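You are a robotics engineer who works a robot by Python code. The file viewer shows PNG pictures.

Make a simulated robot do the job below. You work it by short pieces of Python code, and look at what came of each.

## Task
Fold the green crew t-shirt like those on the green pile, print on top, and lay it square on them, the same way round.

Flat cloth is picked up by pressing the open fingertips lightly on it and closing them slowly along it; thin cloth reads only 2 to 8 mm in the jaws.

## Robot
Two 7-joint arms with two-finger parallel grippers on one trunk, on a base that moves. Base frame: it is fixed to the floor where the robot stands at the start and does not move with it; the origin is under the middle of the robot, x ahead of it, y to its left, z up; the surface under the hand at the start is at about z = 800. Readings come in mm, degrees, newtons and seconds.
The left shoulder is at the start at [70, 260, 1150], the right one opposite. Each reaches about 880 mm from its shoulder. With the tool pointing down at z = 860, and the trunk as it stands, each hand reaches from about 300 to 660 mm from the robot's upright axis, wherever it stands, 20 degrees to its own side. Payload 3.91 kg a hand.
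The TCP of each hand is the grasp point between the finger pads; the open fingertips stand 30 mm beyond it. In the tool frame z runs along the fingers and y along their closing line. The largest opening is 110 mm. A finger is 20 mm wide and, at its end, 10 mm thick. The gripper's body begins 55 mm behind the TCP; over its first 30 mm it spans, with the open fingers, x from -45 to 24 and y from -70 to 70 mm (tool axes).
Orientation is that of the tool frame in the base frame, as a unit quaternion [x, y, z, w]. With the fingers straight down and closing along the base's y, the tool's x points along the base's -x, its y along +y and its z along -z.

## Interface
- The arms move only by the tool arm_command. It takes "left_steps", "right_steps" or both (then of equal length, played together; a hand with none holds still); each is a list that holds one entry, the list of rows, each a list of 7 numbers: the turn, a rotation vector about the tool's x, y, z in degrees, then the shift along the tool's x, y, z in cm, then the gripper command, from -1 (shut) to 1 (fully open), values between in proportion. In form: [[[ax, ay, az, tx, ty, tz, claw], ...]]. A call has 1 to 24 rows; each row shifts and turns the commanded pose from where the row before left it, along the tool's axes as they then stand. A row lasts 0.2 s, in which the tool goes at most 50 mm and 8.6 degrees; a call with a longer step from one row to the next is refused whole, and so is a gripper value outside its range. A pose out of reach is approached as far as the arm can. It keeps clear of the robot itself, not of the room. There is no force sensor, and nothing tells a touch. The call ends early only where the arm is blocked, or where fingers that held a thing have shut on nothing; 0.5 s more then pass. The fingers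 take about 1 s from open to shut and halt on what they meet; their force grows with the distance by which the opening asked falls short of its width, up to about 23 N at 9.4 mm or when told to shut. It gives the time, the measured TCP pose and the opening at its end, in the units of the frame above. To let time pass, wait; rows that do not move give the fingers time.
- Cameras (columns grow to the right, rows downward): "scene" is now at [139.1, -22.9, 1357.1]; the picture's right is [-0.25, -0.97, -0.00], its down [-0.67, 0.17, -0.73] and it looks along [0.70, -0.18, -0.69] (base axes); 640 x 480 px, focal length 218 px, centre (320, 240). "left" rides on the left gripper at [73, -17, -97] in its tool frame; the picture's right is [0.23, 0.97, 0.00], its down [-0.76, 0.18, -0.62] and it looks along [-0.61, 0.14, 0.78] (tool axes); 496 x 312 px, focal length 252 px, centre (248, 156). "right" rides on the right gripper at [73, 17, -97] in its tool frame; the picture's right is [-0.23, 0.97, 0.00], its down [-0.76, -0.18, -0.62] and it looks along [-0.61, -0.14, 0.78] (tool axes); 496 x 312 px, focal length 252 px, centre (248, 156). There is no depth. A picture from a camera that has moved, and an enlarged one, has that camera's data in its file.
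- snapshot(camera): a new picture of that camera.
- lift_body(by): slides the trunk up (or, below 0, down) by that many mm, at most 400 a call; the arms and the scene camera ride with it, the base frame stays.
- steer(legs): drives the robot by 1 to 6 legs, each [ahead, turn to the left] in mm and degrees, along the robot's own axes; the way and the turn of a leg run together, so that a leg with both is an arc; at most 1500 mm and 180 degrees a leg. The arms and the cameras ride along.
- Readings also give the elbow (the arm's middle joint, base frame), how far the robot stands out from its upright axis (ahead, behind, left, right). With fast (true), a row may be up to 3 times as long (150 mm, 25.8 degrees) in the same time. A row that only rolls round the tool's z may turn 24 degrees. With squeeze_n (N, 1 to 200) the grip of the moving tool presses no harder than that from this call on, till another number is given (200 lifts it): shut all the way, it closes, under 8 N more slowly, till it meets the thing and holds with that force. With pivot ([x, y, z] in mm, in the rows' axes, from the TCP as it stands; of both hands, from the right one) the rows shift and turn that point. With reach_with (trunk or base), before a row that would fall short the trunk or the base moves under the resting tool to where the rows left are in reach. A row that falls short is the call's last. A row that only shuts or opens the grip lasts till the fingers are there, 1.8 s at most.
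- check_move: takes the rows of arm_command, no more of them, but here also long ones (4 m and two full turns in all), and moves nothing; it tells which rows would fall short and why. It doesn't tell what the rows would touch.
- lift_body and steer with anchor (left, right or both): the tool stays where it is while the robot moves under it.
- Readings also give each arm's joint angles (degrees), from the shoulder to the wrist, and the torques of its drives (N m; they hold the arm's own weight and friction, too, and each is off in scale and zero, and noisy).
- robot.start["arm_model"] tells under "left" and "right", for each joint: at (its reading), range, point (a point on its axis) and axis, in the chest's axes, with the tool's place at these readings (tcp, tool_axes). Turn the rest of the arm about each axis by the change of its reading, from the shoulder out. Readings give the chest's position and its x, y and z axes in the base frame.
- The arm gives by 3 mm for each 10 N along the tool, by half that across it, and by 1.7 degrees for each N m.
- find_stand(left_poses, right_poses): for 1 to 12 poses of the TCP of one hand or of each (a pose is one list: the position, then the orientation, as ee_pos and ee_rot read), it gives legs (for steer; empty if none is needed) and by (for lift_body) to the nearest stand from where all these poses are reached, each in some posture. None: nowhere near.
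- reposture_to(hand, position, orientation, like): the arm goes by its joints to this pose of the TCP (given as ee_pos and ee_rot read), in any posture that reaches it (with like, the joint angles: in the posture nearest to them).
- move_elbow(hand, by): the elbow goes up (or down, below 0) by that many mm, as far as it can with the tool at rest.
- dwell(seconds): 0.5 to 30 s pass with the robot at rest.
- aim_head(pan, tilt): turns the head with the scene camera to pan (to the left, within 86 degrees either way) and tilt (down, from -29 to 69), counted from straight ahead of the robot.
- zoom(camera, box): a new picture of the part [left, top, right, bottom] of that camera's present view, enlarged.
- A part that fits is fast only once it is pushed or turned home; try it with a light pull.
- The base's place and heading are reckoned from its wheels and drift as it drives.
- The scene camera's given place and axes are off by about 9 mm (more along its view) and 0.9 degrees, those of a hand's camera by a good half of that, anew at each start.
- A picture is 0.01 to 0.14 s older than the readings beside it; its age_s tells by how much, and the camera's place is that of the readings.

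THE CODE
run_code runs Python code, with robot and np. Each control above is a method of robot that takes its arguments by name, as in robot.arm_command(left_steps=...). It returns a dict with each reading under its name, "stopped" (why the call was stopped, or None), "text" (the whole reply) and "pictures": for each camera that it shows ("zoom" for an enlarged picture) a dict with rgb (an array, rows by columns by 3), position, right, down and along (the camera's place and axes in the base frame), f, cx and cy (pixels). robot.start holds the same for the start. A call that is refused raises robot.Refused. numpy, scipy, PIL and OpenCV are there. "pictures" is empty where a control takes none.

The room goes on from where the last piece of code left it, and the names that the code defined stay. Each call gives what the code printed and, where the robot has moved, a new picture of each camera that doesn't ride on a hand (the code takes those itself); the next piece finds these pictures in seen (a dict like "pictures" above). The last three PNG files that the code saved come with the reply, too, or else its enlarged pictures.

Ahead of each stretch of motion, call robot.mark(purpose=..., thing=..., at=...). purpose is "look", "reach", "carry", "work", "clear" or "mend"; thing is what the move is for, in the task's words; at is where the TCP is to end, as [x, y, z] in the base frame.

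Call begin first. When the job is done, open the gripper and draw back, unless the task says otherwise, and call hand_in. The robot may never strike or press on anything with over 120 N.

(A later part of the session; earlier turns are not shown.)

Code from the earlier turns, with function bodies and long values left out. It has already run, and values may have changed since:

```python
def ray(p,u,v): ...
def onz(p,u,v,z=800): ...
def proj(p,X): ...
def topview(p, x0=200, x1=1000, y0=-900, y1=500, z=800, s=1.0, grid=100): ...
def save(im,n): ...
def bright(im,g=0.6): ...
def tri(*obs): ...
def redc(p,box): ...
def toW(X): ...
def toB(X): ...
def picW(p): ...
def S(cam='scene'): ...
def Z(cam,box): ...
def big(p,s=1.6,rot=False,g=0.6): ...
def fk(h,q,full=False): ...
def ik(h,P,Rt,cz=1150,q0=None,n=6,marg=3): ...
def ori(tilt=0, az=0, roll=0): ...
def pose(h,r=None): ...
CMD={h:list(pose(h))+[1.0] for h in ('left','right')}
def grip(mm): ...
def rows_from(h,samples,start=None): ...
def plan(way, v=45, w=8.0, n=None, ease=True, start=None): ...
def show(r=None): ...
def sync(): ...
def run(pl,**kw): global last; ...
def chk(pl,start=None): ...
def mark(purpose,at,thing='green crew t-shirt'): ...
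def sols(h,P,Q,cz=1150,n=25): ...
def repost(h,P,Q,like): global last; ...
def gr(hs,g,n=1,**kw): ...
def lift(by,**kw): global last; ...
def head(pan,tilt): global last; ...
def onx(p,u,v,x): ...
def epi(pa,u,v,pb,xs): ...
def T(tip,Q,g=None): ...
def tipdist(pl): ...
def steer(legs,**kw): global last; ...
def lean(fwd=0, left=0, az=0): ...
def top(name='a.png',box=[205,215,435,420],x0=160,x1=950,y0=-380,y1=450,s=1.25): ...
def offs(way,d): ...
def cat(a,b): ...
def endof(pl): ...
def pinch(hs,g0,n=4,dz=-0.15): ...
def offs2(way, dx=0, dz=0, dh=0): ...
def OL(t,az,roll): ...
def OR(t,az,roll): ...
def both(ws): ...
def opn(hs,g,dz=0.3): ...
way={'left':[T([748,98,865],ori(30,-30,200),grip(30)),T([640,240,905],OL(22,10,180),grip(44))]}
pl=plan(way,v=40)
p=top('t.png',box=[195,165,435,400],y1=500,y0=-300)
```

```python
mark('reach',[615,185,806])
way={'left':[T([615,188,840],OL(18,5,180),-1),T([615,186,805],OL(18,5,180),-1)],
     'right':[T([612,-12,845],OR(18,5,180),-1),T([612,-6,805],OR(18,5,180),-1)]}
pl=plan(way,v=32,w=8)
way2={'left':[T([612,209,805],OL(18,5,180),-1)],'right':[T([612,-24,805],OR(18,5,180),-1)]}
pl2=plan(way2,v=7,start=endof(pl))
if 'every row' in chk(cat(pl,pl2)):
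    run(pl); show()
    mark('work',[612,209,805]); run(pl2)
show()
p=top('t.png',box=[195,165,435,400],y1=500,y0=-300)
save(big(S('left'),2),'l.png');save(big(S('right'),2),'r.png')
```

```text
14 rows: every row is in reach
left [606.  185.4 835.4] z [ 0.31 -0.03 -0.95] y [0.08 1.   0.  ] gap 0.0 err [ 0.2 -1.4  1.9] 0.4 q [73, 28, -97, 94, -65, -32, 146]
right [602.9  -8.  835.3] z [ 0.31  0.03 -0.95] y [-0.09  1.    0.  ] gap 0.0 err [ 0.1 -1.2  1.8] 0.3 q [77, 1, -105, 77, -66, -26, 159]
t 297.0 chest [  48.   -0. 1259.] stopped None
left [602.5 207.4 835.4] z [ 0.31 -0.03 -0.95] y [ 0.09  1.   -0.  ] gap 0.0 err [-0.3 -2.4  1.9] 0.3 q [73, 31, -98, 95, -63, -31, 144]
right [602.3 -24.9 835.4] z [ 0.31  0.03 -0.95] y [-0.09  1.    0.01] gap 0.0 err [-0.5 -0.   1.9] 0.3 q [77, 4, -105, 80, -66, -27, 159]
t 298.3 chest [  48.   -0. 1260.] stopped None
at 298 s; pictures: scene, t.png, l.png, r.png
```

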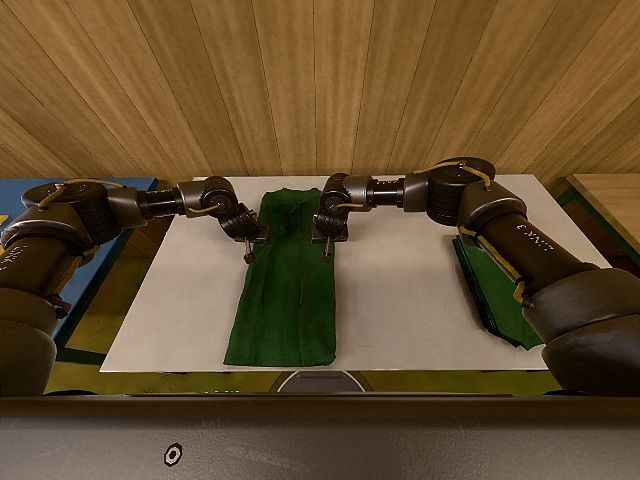

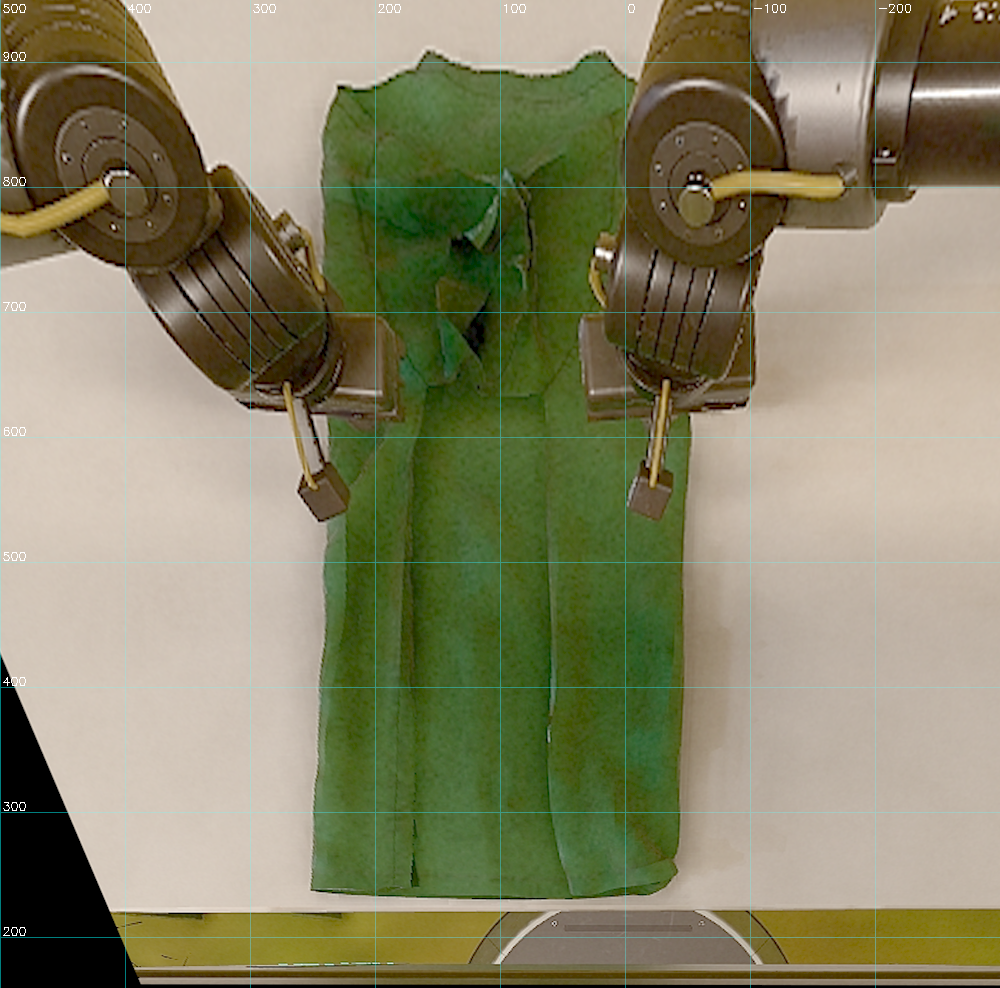

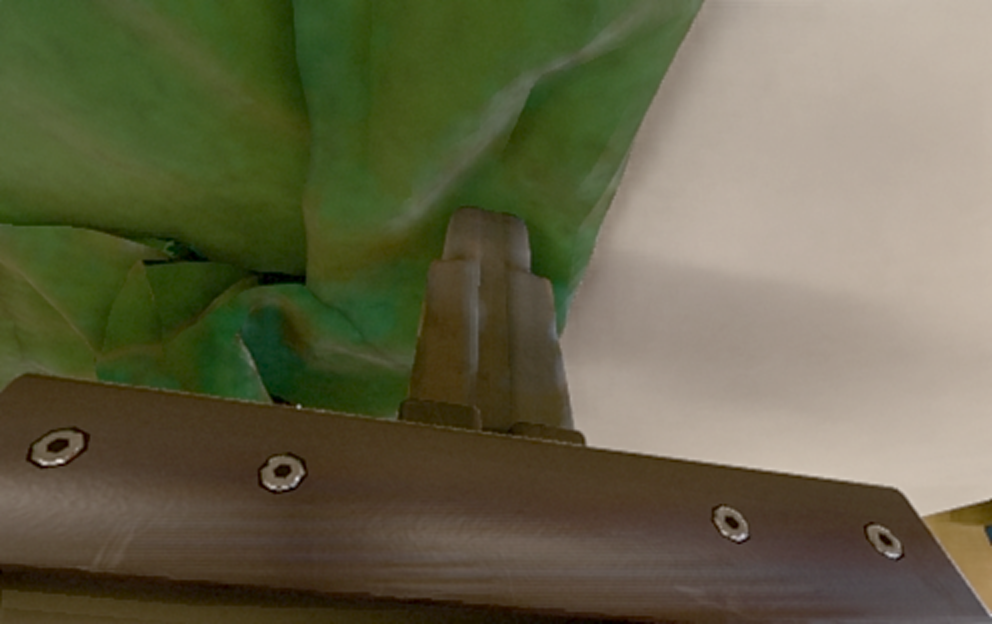

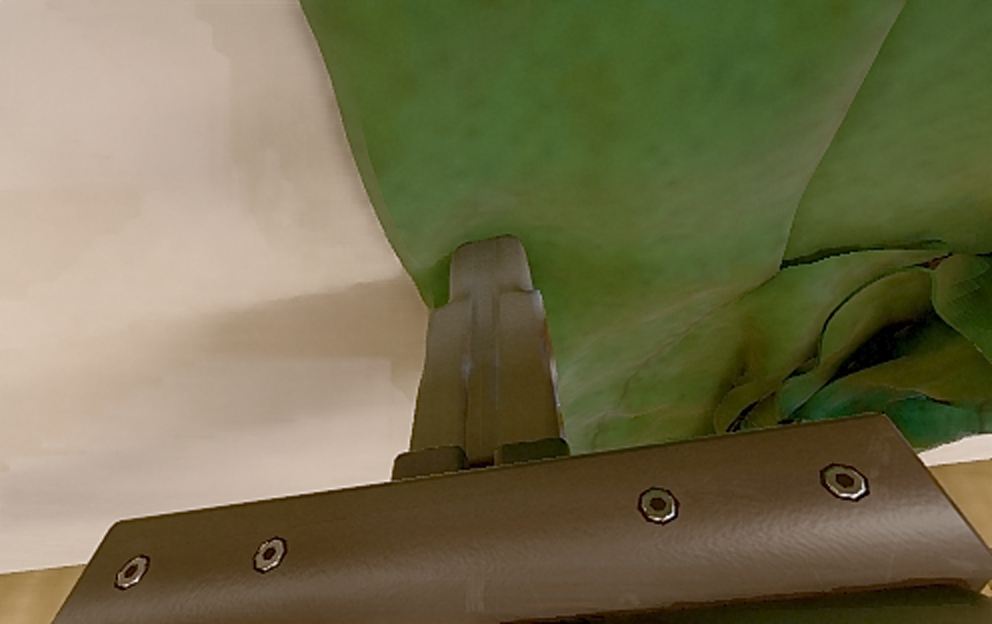

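```python
mark('clear',[540,270,900])
way={'left':[T([610,211,835],OL(18,5,180),-1),T([540,275,905],OL(18,15,175),grip(40))],
     'right':[T([610,-26,835],OR(18,5,180),-1),T([535,-100,905],OR(18,15,175),grip(40))]}
pl=plan(way,v=38,w=8)
if 'every row' in chk(pl): run(pl)
show()
p=Z('scene',[245,170,335,238]); save(big(p,1.6,g=.55),'s.png')
p=top('t.png',box=[195,165,435,400],y1=500,y0=-300)
save(np.vstack([big(S('left'),1.8,rot=True),big(S('right'),1.8,rot=True)]),'l.png')
```

```text
6 rows: right hand would fall short: row 6 (row 6: joint 5, 7 at its end (1 is at the shoulder); short by 18.0 mm and 0.0 degrees; the last pose is in reach with the trunk moved by -50.0 mm; with reach_with the robot looks for a place from which the rows are in reach)
left [602.5 207.4 835.4] z [ 0.31 -0.03 -0.95] y [ 0.09  1.   -0.  ] gap 0.0 err [-0.3 -2.4  1.9] 0.3 q [73, 31, -98, 95, -63, -31, 144]
right [602.3 -24.9 835.4] z [ 0.31  0.03 -0.95] y [-0.09  1.    0.01] gap 0.0 err [-0.5 -0.   1.9] 0.3 q [77, 4, -105, 80, -66, -27, 159]
t 298.3 chest [  48.   -0. 1260.] stopped None
at 298 s; pictures: scene, s.png, t.png, l.png
```

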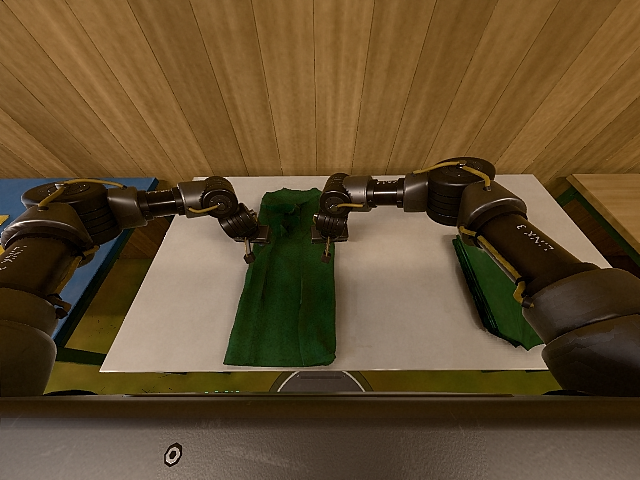

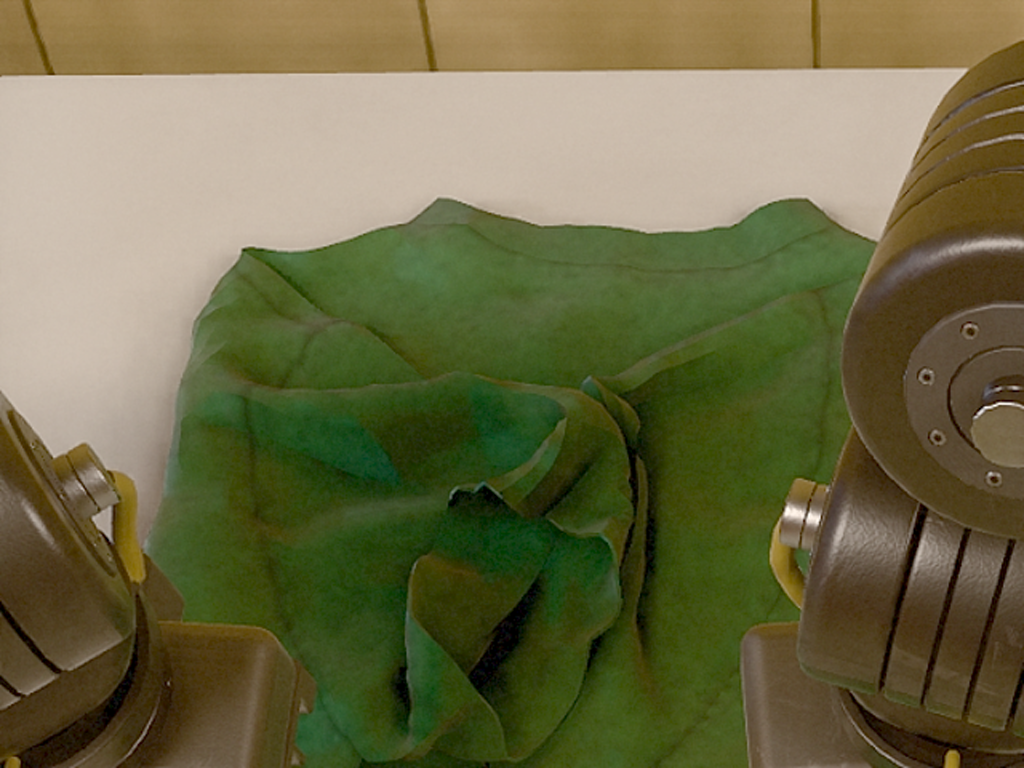

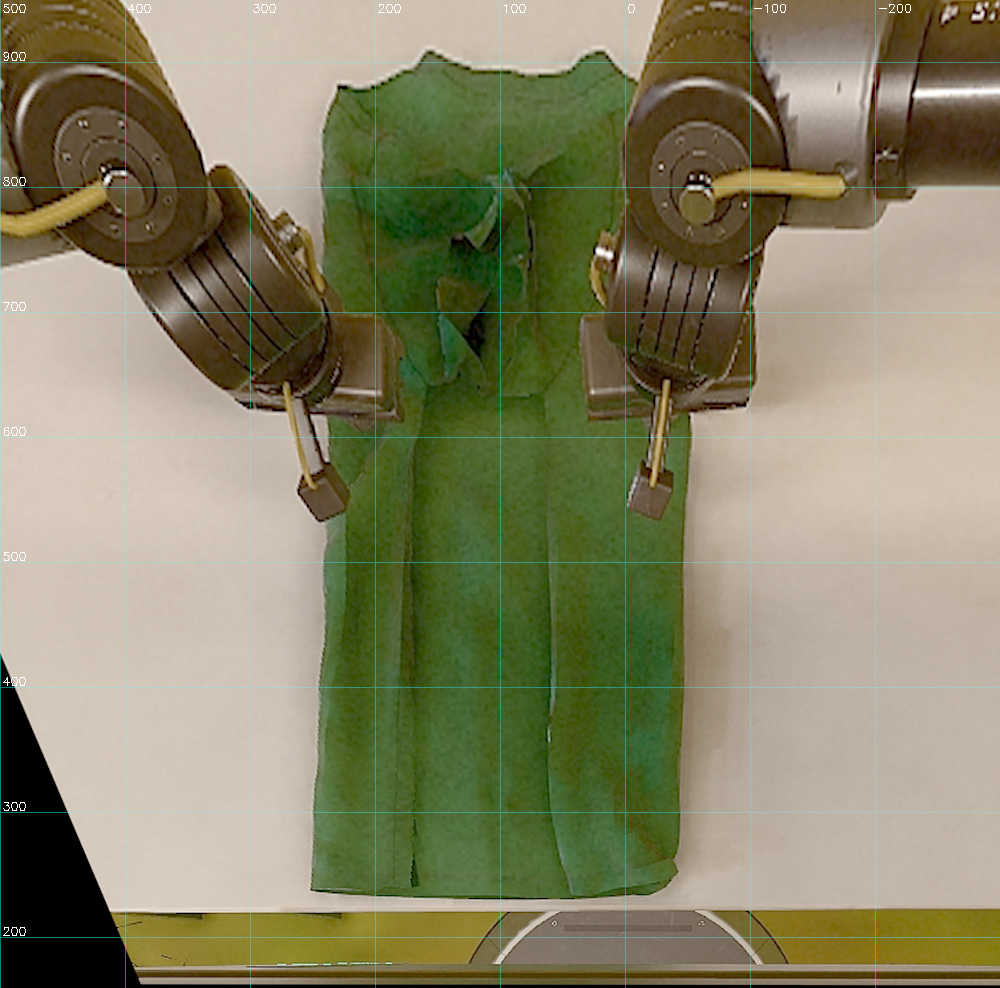

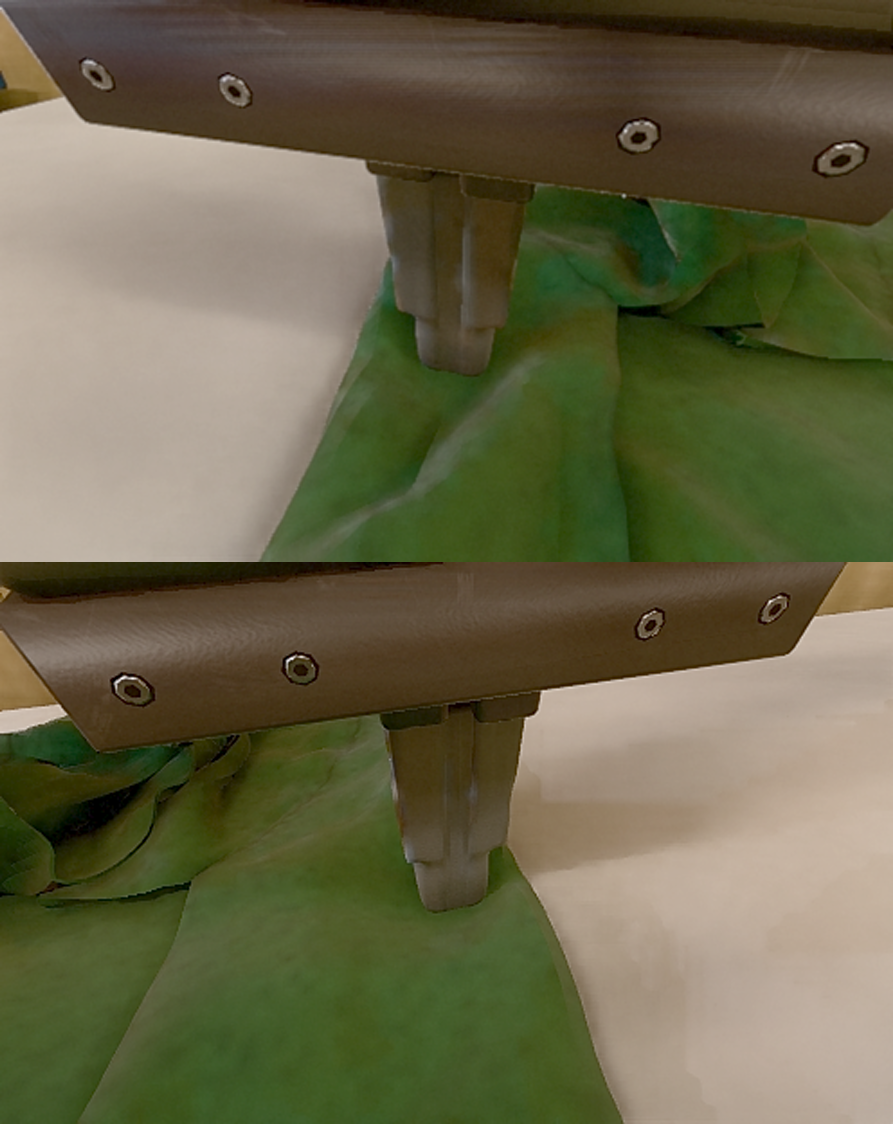

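```python
p=Z('scene',[210,300,350,380]); save(bright(topview(p,190,360,-90,290,z=803,s=2.8,grid=20),.5),'t.png')
def hemway(b=20,xs=259,xe=840,te=38):
    xm=(xs+xe)/2;L=(xe-xs)/2;zs=801.5+10*np.sin(np.radians(abs(b)))
    a=[(600,211,-26,840,(18,8,182),-1),(480,250,-50,905,(8,70,205),grip(30)),(xs+12,242,-34,860,(b,180,180),grip(44)),(xs,241,-33,zs,(b,180,180),grip(44))]
    f=[(xs+45,236,-29,zs+48,(28,135,180),-1),(xs+120,234,-30,zs+118,(48,100,180),-1),(xm,232,-33,800+L-8,(55,88,180),-1),(xe-120,230,-36,928,(50,70,180),-1),(xe-45,229,-37,856,(42,38,180),-1),(xe,229,-37,819,(te,16,180),-1)]
    return a,f
def both0(ws):
    return {'left':[T([x,yl,z],OL(*o),g) for x,yl,yr,z,o,g in ws],'right':[T([x,yr,z],OR(*o),g) for x,yl,yr,z,o,g in ws]}
for b in (15,25,35):
    a,f=hemway(b)
    print(b); chk(plan(both0(a+f)))
```

```text
15
53 rows: every row is in reach
25
53 rows: every row is in reach
35
53 rows: every row is in reach
at 298 s; pictures: scene, t.png
```

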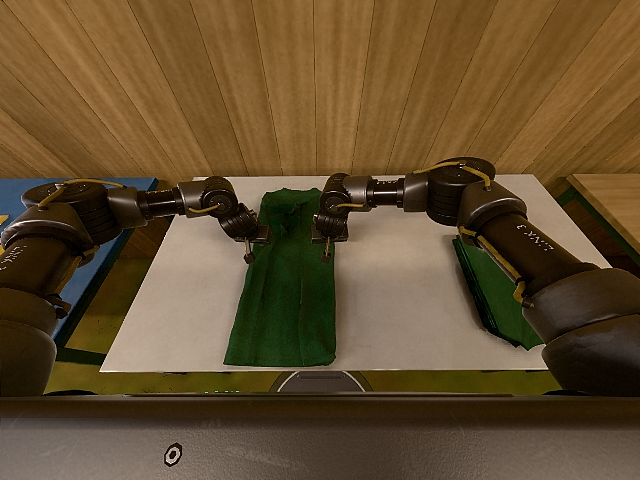

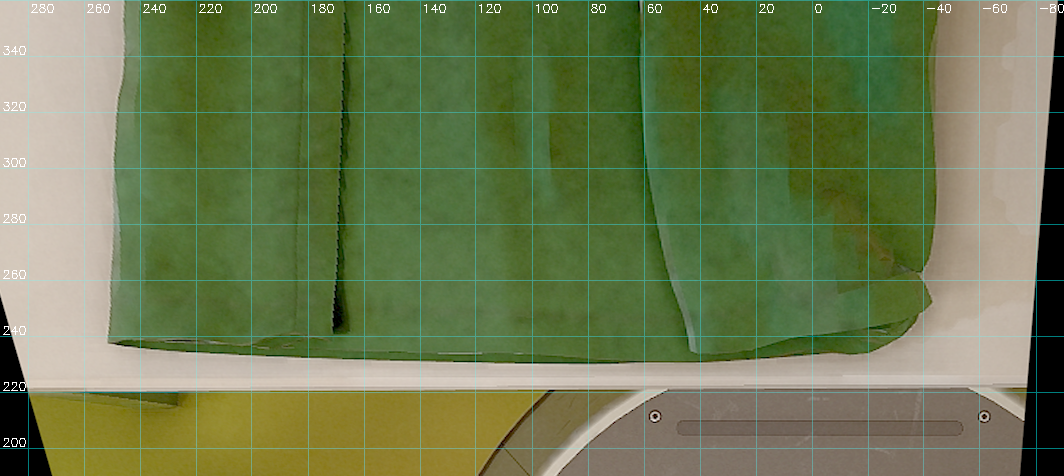

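```python
a,f=hemway(20)
a[-1]=(259,241,-33,805.3,(20,180,180),grip(44))
mark('reach',[259,241,805])
pl=plan(both0(a[:3]),v=45,w=13)
pl2=plan(both0(a[3:]),v=22,start=endof(pl))
if 'every row' in chk(cat(pl,pl2)):
    run(cat(pl,pl2),fast=True)
show()
p=top('t.png',box=[195,165,435,400],y1=500,y0=-300)
save(np.vstack([big(S('left'),1.8),big(S('right'),1.8)]),'l.png')
```

```text
20 rows: every row is in reach
left [269.2 239.2 834.5] z [-0.34 -0.01 -0.94] y [ 0.   -1.    0.01] gap 42.4 err [-0.1 -1.8  1. ] 0.5 q [73, 35, -118, 135, -68, -16, 6]
right [269.5 -35.5 836.1] z [-0.34  0.   -0.94] y [ 0. -1. -0.] gap 42.4 err [ 0.3 -2.5  2.6] 0.2 q [76, -1, -117, 119, -63, -7, 27]
t 302.9 chest [  48.   -0. 1261.] stopped None
at 303 s; pictures: scene, t.png, l.png
```

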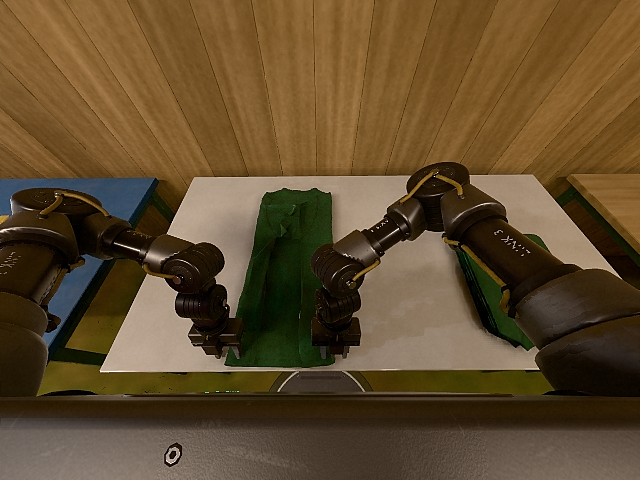

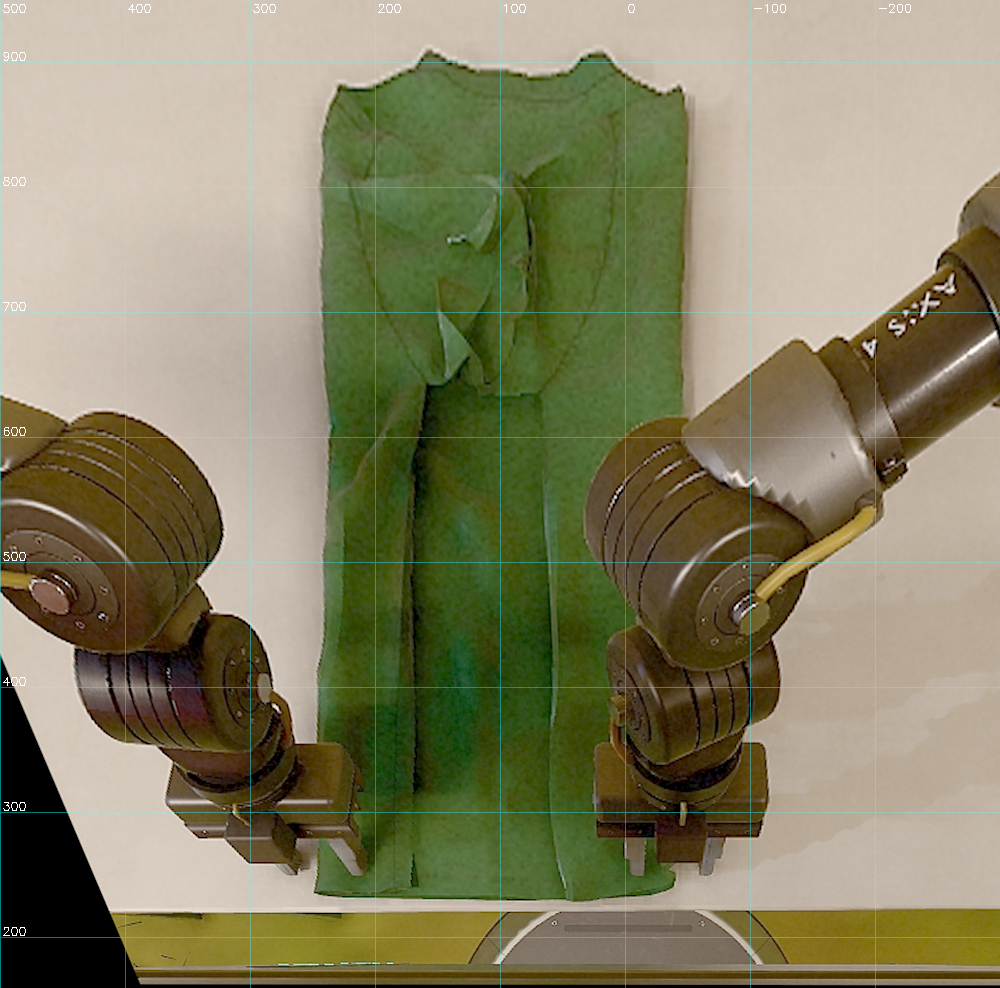

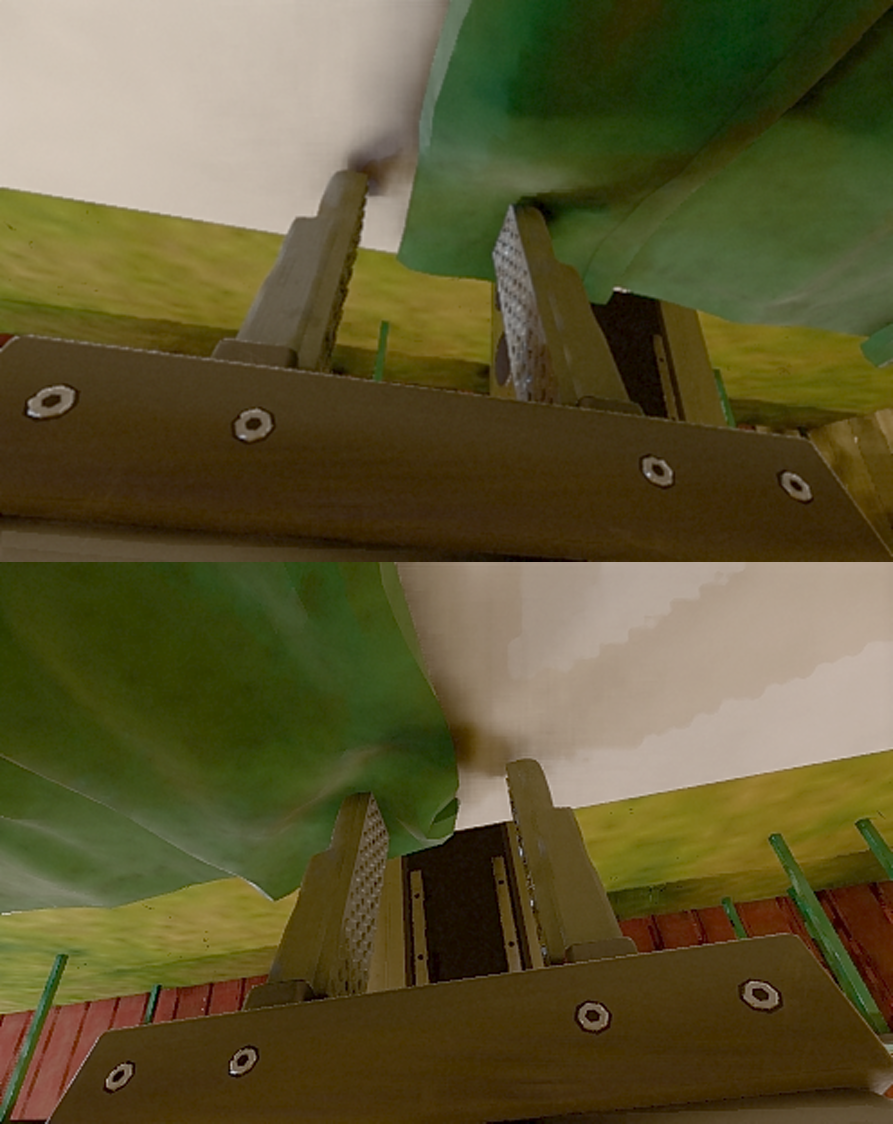

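```python
def pinch2(dy,g0,n=4,dz=-0.15,dzs=None):
    pl={}
    for h,d in dy.items():
        P,Q,_=CMD[h];d=np.array(d,float) if np.ndim(d) else np.array([0,d,0.])
        pl[h]=[(P+d*(i+1)/n+[0,0,dz*(i+1)],Q,grip(g)) for i,g in enumerate(np.linspace(g0,0,n+1)[1:])]
        e=pl[h][-1][0];pl[h]+=[(e+np.array([0,0,-dz*k]),Q,-1.0) for k in (1,2,3)]
    run(pl)
mark('work',[259,236,805])
pinch2({'left':-5,'right':6},44)
show()
save(np.vstack([big(S('left'),1.8),big(S('right'),1.8)]),'l.png')
p=top('t.png',box=[195,165,435,400],y1=500,y0=-300)
```

```text
left [269.1 233.7 834.8] z [-0.34  0.   -0.94] y [ 0. -1. -0.] gap 6.1 err [-0.1 -2.3  1.5] 0.1 q [73, 34, -118, 135, -69, -16, 8]
right [269.4 -29.6 835.8] z [-0.34  0.   -0.94] y [ 0. -1. -0.] gap 4.0 err [ 0.1 -2.6  2.5] 0.3 q [76, -2, -117, 119, -63, -7, 28]
t 304.4 chest [  49.   -0. 1261.] stopped None
at 304 s; pictures: scene, l.png, t.png
```

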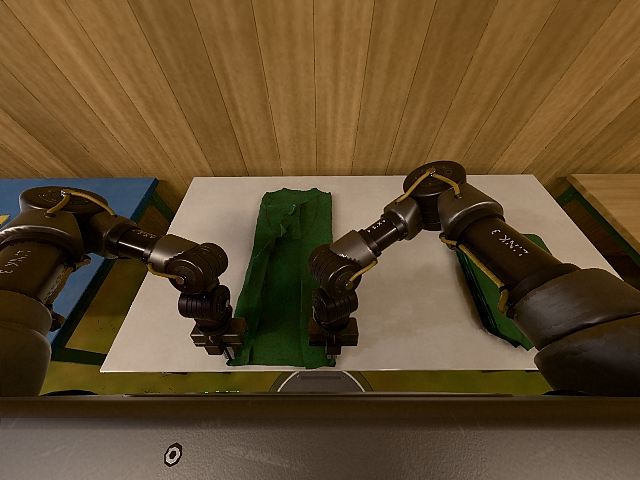

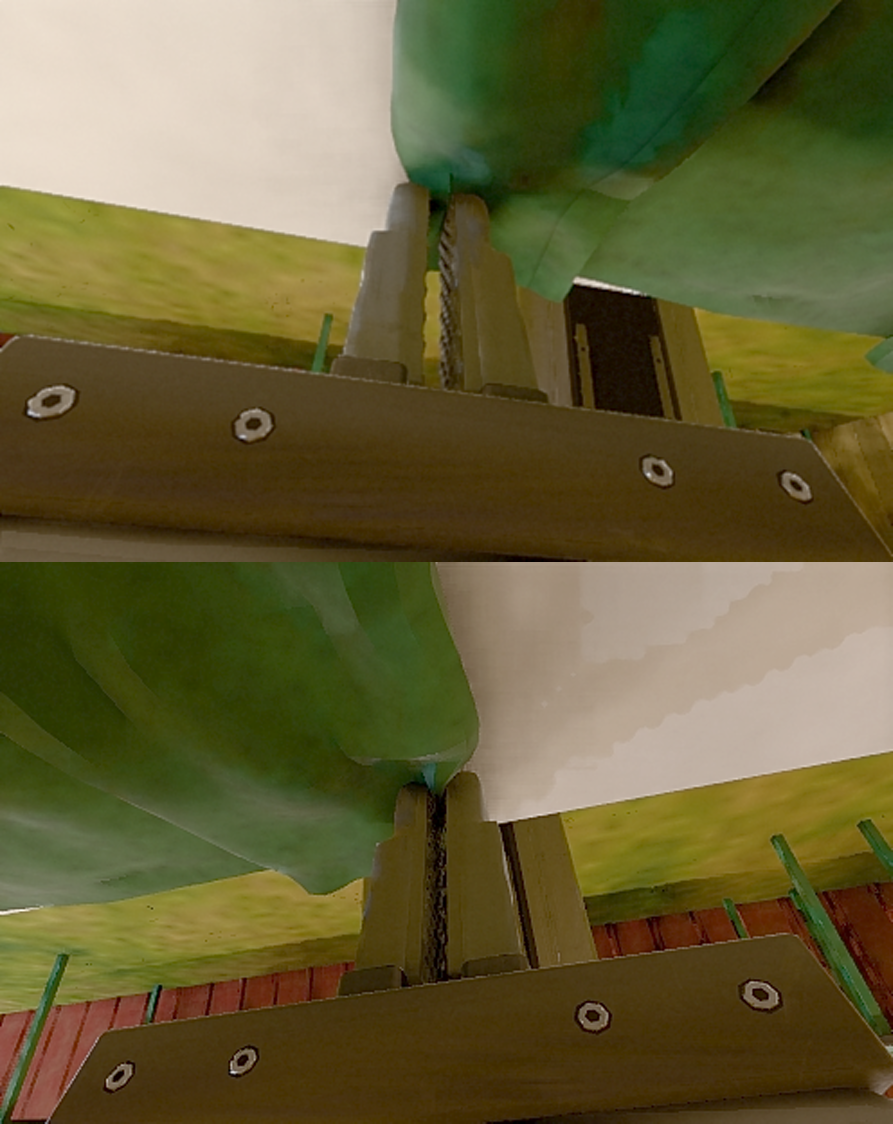

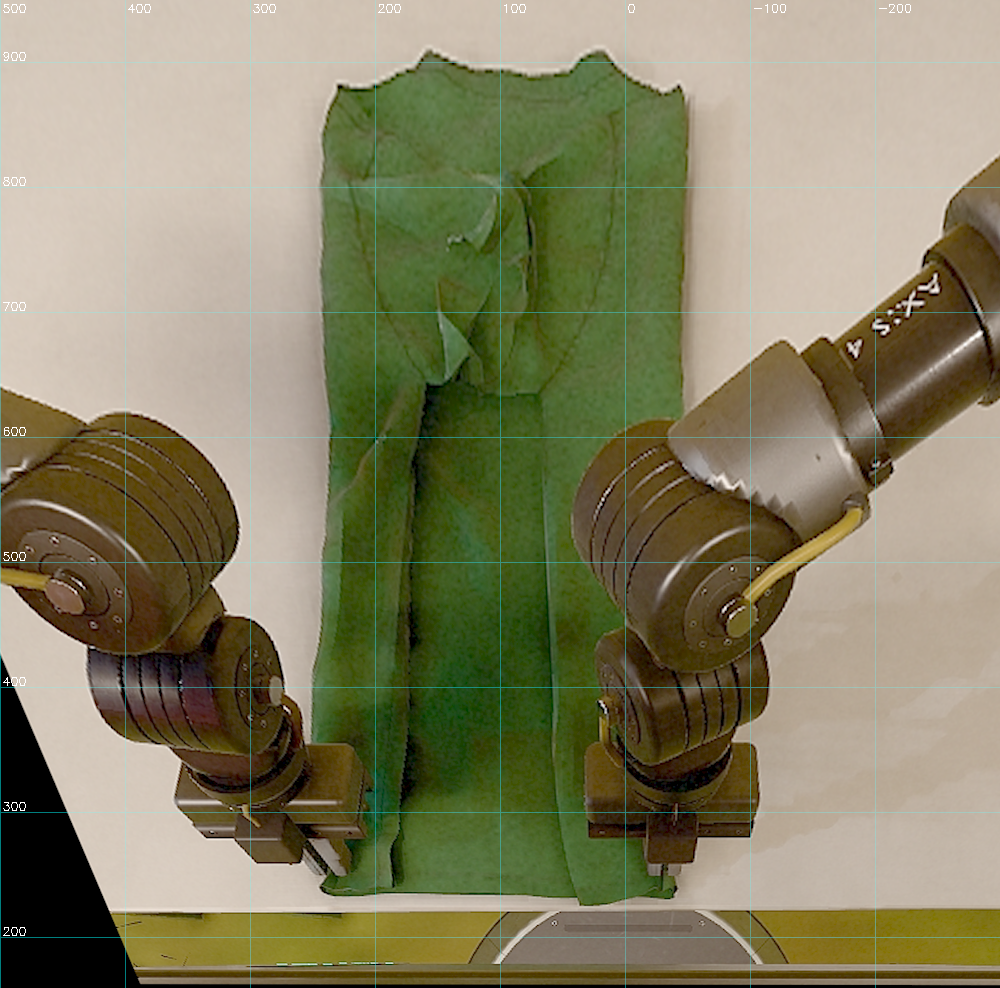

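```python
f1=[(302,235,-28,853,(28,138,180),-1),(378,234,-30,924,(48,102,180),-1),(535,232,-32,1072,(55,90,180),-1)]
mark('work',[535,232,1072])
pl=plan(both0(f1),v=32,w=8)
if 'every row' in chk(pl): run(pl)
show()
save(np.vstack([big(S('left'),1.8),big(S('right'),1.8)]),'l.png')
p=Z('scene',[150,90,470,330]); save(big(p,1.6,g=.55),'s.png')
```

```text
19 rows: every row is in reach
left [ 534.5  256.1 1088.5] z [ 0.   -0.82 -0.57] y [1.   0.   0.01] gap 2.1 err [-0.5 -0.5 -0.7] 0.5 q [90, 65, -92, 109, -43, 35, 59]
right [ 536.7  -57.7 1090. ] z [-0.    0.82 -0.58] y [-1. -0.  0.] gap 2.7 err [ 1.7 -1.1  0.8] 0.3 q [87, 41, -89, 114, -37, 13, 78]
t 308.7 chest [  49.    0. 1260.] stopped None
at 309 s; pictures: scene, l.png, s.png
```

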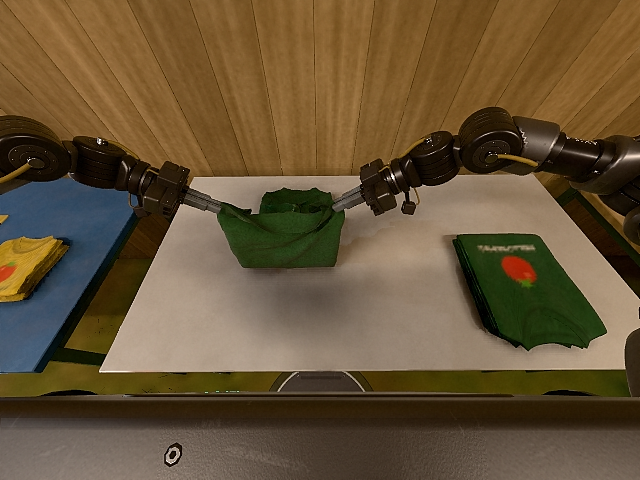

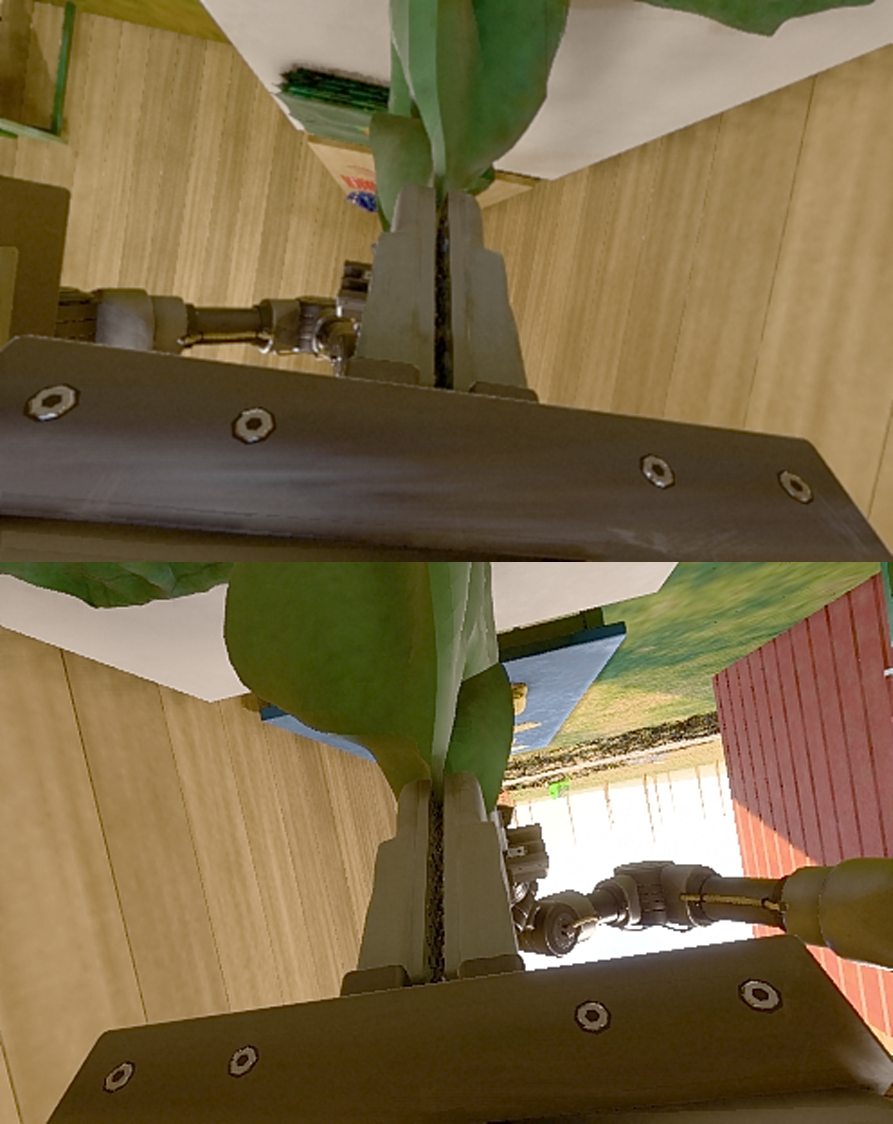

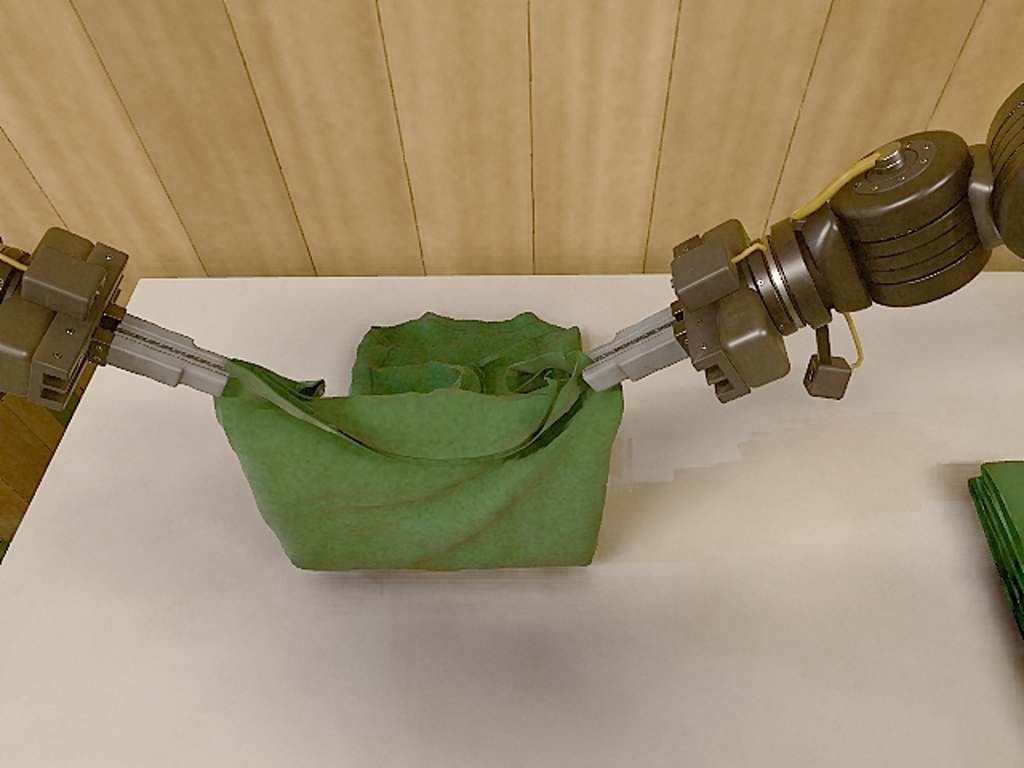

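```python
a_=Z('scene',[205,185,285,245]);b_=Z('scene',[285,180,365,240])
save(np.hstack([big(a_,1,g=.5),big(b_,1,g=.5)]),'s.png')
p=top('t.png',box=[195,165,435,400],y1=500,y0=-300)
```

```text
at 309 s; pictures: s.png, t.png
```

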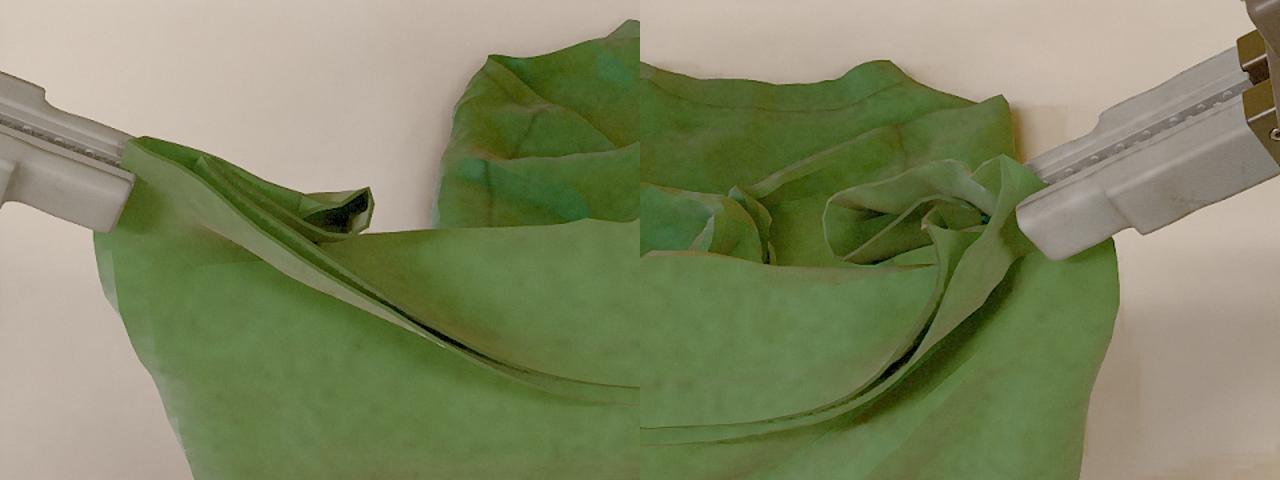

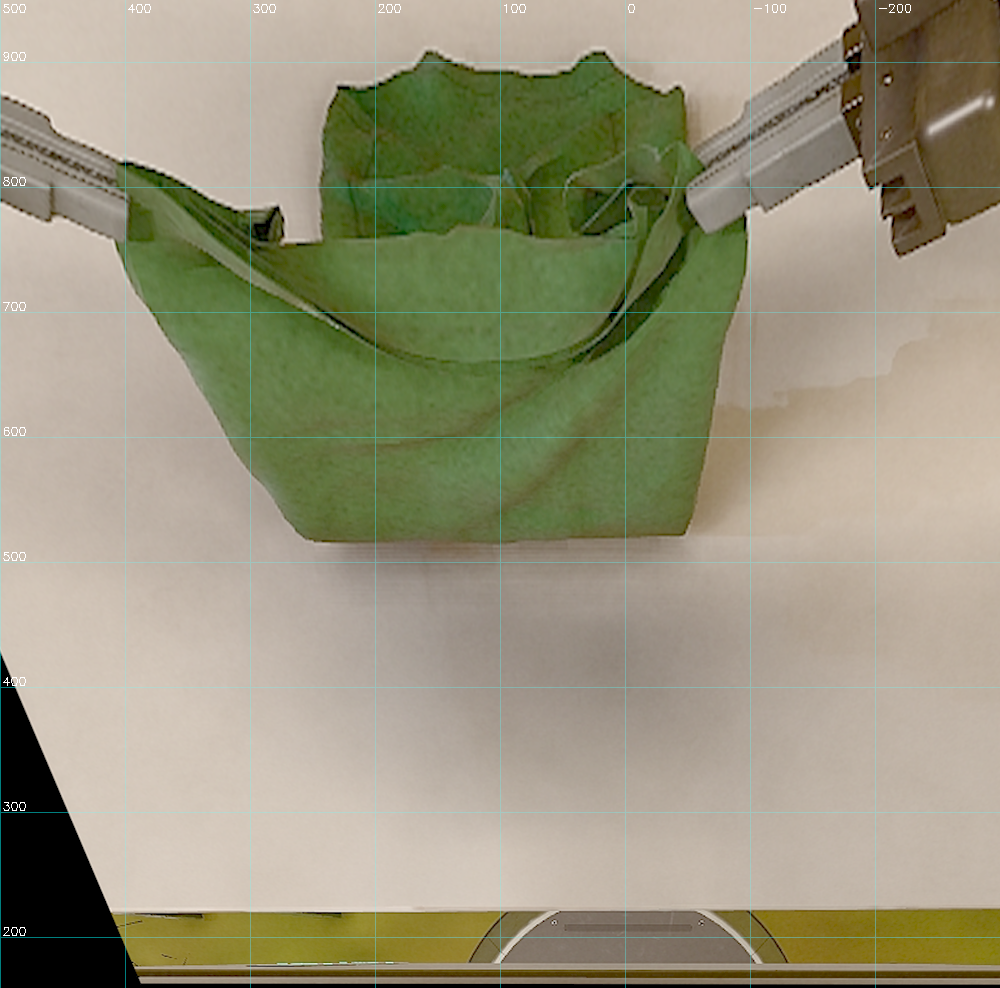

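```python
f2=[(556,238,-43,1080,(56,88,180),-1),(625,239,-47,1022,(55,84,180),-1)]
mark('work',[625,239,1022])
pl=plan(both0(f2),v=22,w=8)
if 'every row' in chk(pl): run(pl)
show()
save(np.vstack([big(S('left'),1.8),big(S('right'),1.8)]),'l.png')
p=Z('scene',[190,140,410,305]); save(big(p,1.6,g=.55),'s.png')
```

```text
7 rows: every row is in reach
left [ 622.   262.8 1038.1] z [ 0.09 -0.81 -0.57] y [0.99 0.1  0.  ] gap 2.1 err [-0.5 -0.7 -1.1] 0.1 q [87, 56, -96, 90, -39, 37, 54]
right [ 624.   -72.  1039.3] z [ 0.08  0.82 -0.57] y [-0.99  0.1   0.01] gap 2.7 err [ 1.6 -0.6  0.1] 0.5 q [82, 37, -90, 96, -35, 17, 69]
t 311.5 chest [  49.    0. 1260.] stopped None
at 312 s; pictures: scene, l.png, s.png
```

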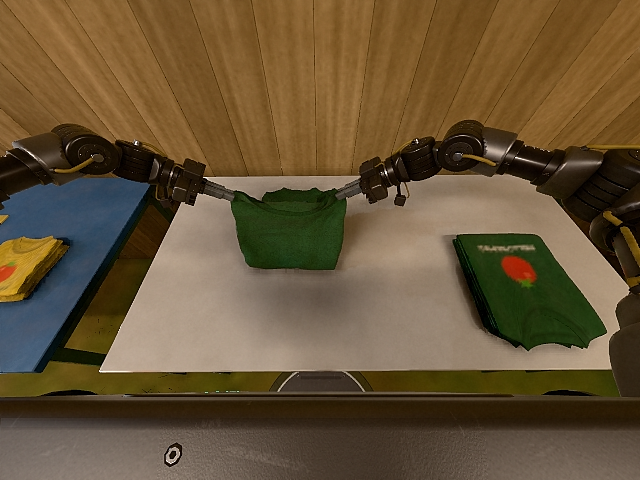

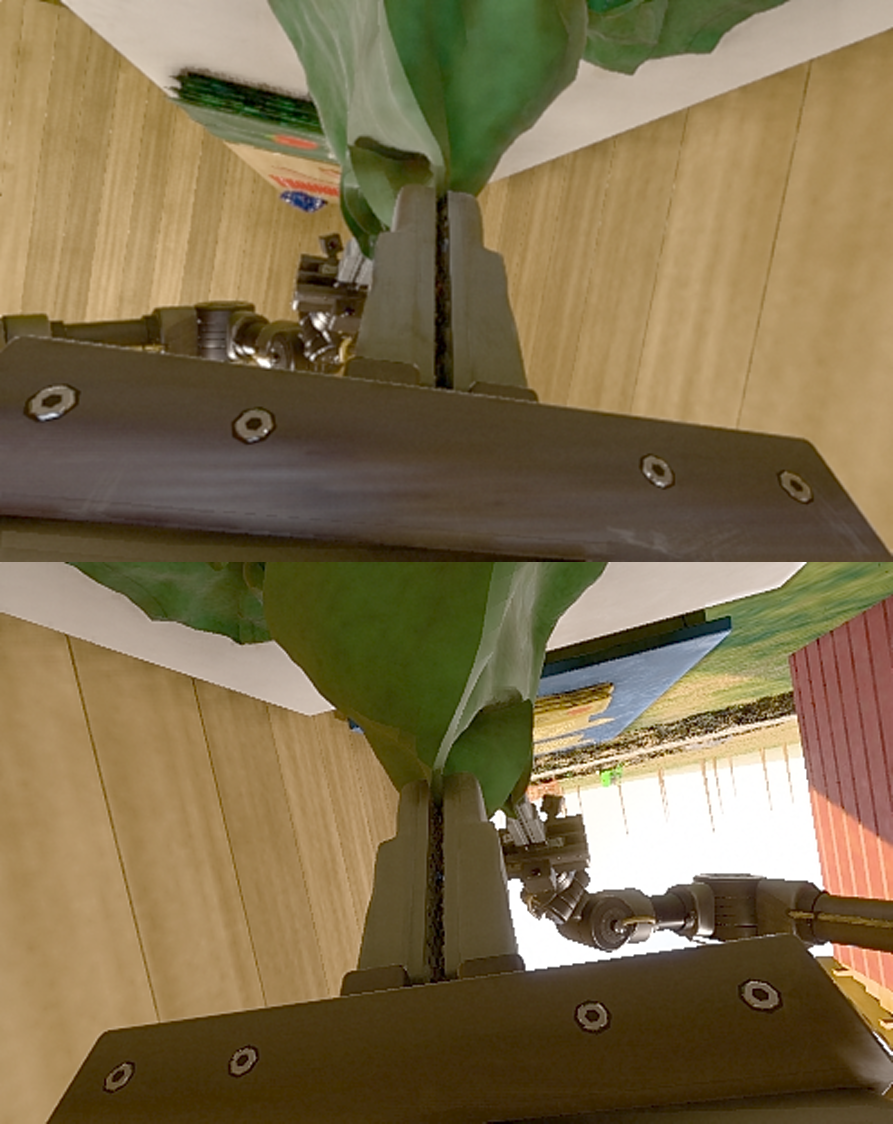

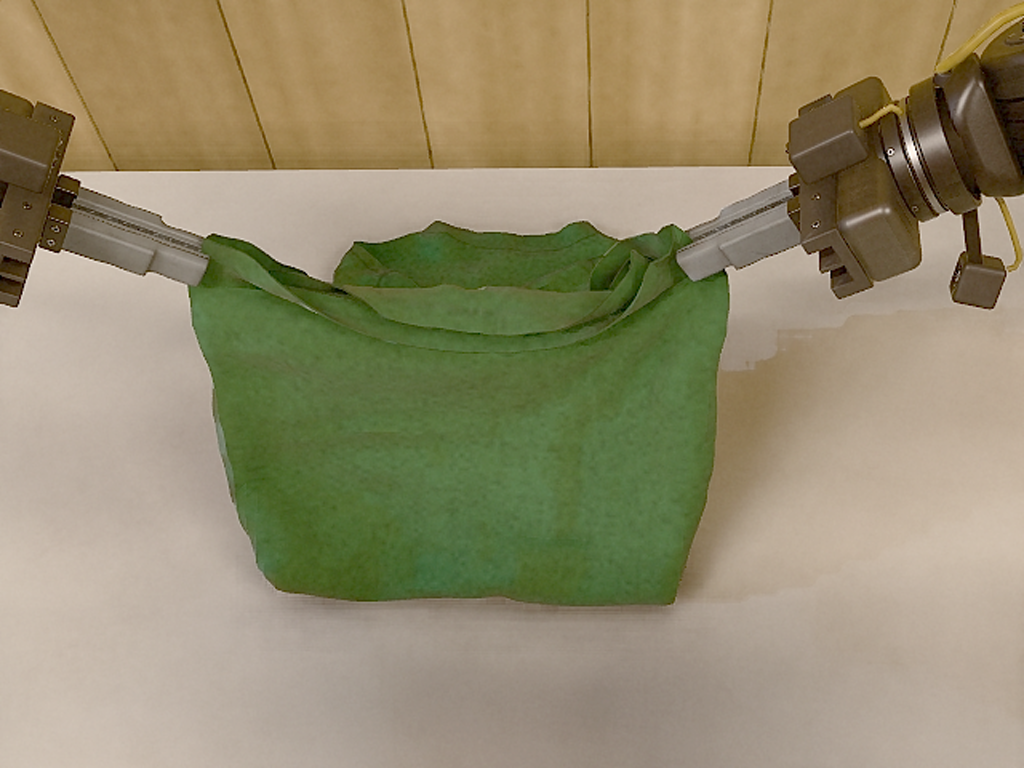

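```python
f3=[(715,240,-49,945,(52,72,180),-1),(785,240,-50,882,(46,50,180),-1)]
mark('work',[785,240,882])
pl=plan(both0(f3),v=25,w=8)
if 'every row' in chk(pl): run(pl)
show()
save(np.vstack([big(S('left'),1.8,rot=True),big(S('right'),1.8,rot=True)]),'l.png')
p=Z('scene',[220,160,380,280]); save(big(p,1.6,g=.55),'s.png')
p=top('t.png',box=[195,165,435,400],y1=500,y0=-300)
```

```text
10 rows: every row is in reach
left [771.5 256.1 903.3] z [ 0.47 -0.55 -0.69] y [0.76 0.65 0.  ] gap 2.1 err [ 0.4 -0.4  0.5] 0.4 q [74, 37, -94, 62, -29, 14, 69]
right [771.3 -66.7 902.6] z [ 0.46  0.56 -0.69] y [-0.77  0.64  0.01] gap 2.9 err [ 0.1 -0.2 -0.2] 0.4 q [73, 19, -92, 62, -30, -2, 77]
t 315.2 chest [  49.    0. 1260.] stopped None
at 316 s; pictures: scene, l.png, s.png, t.png
```

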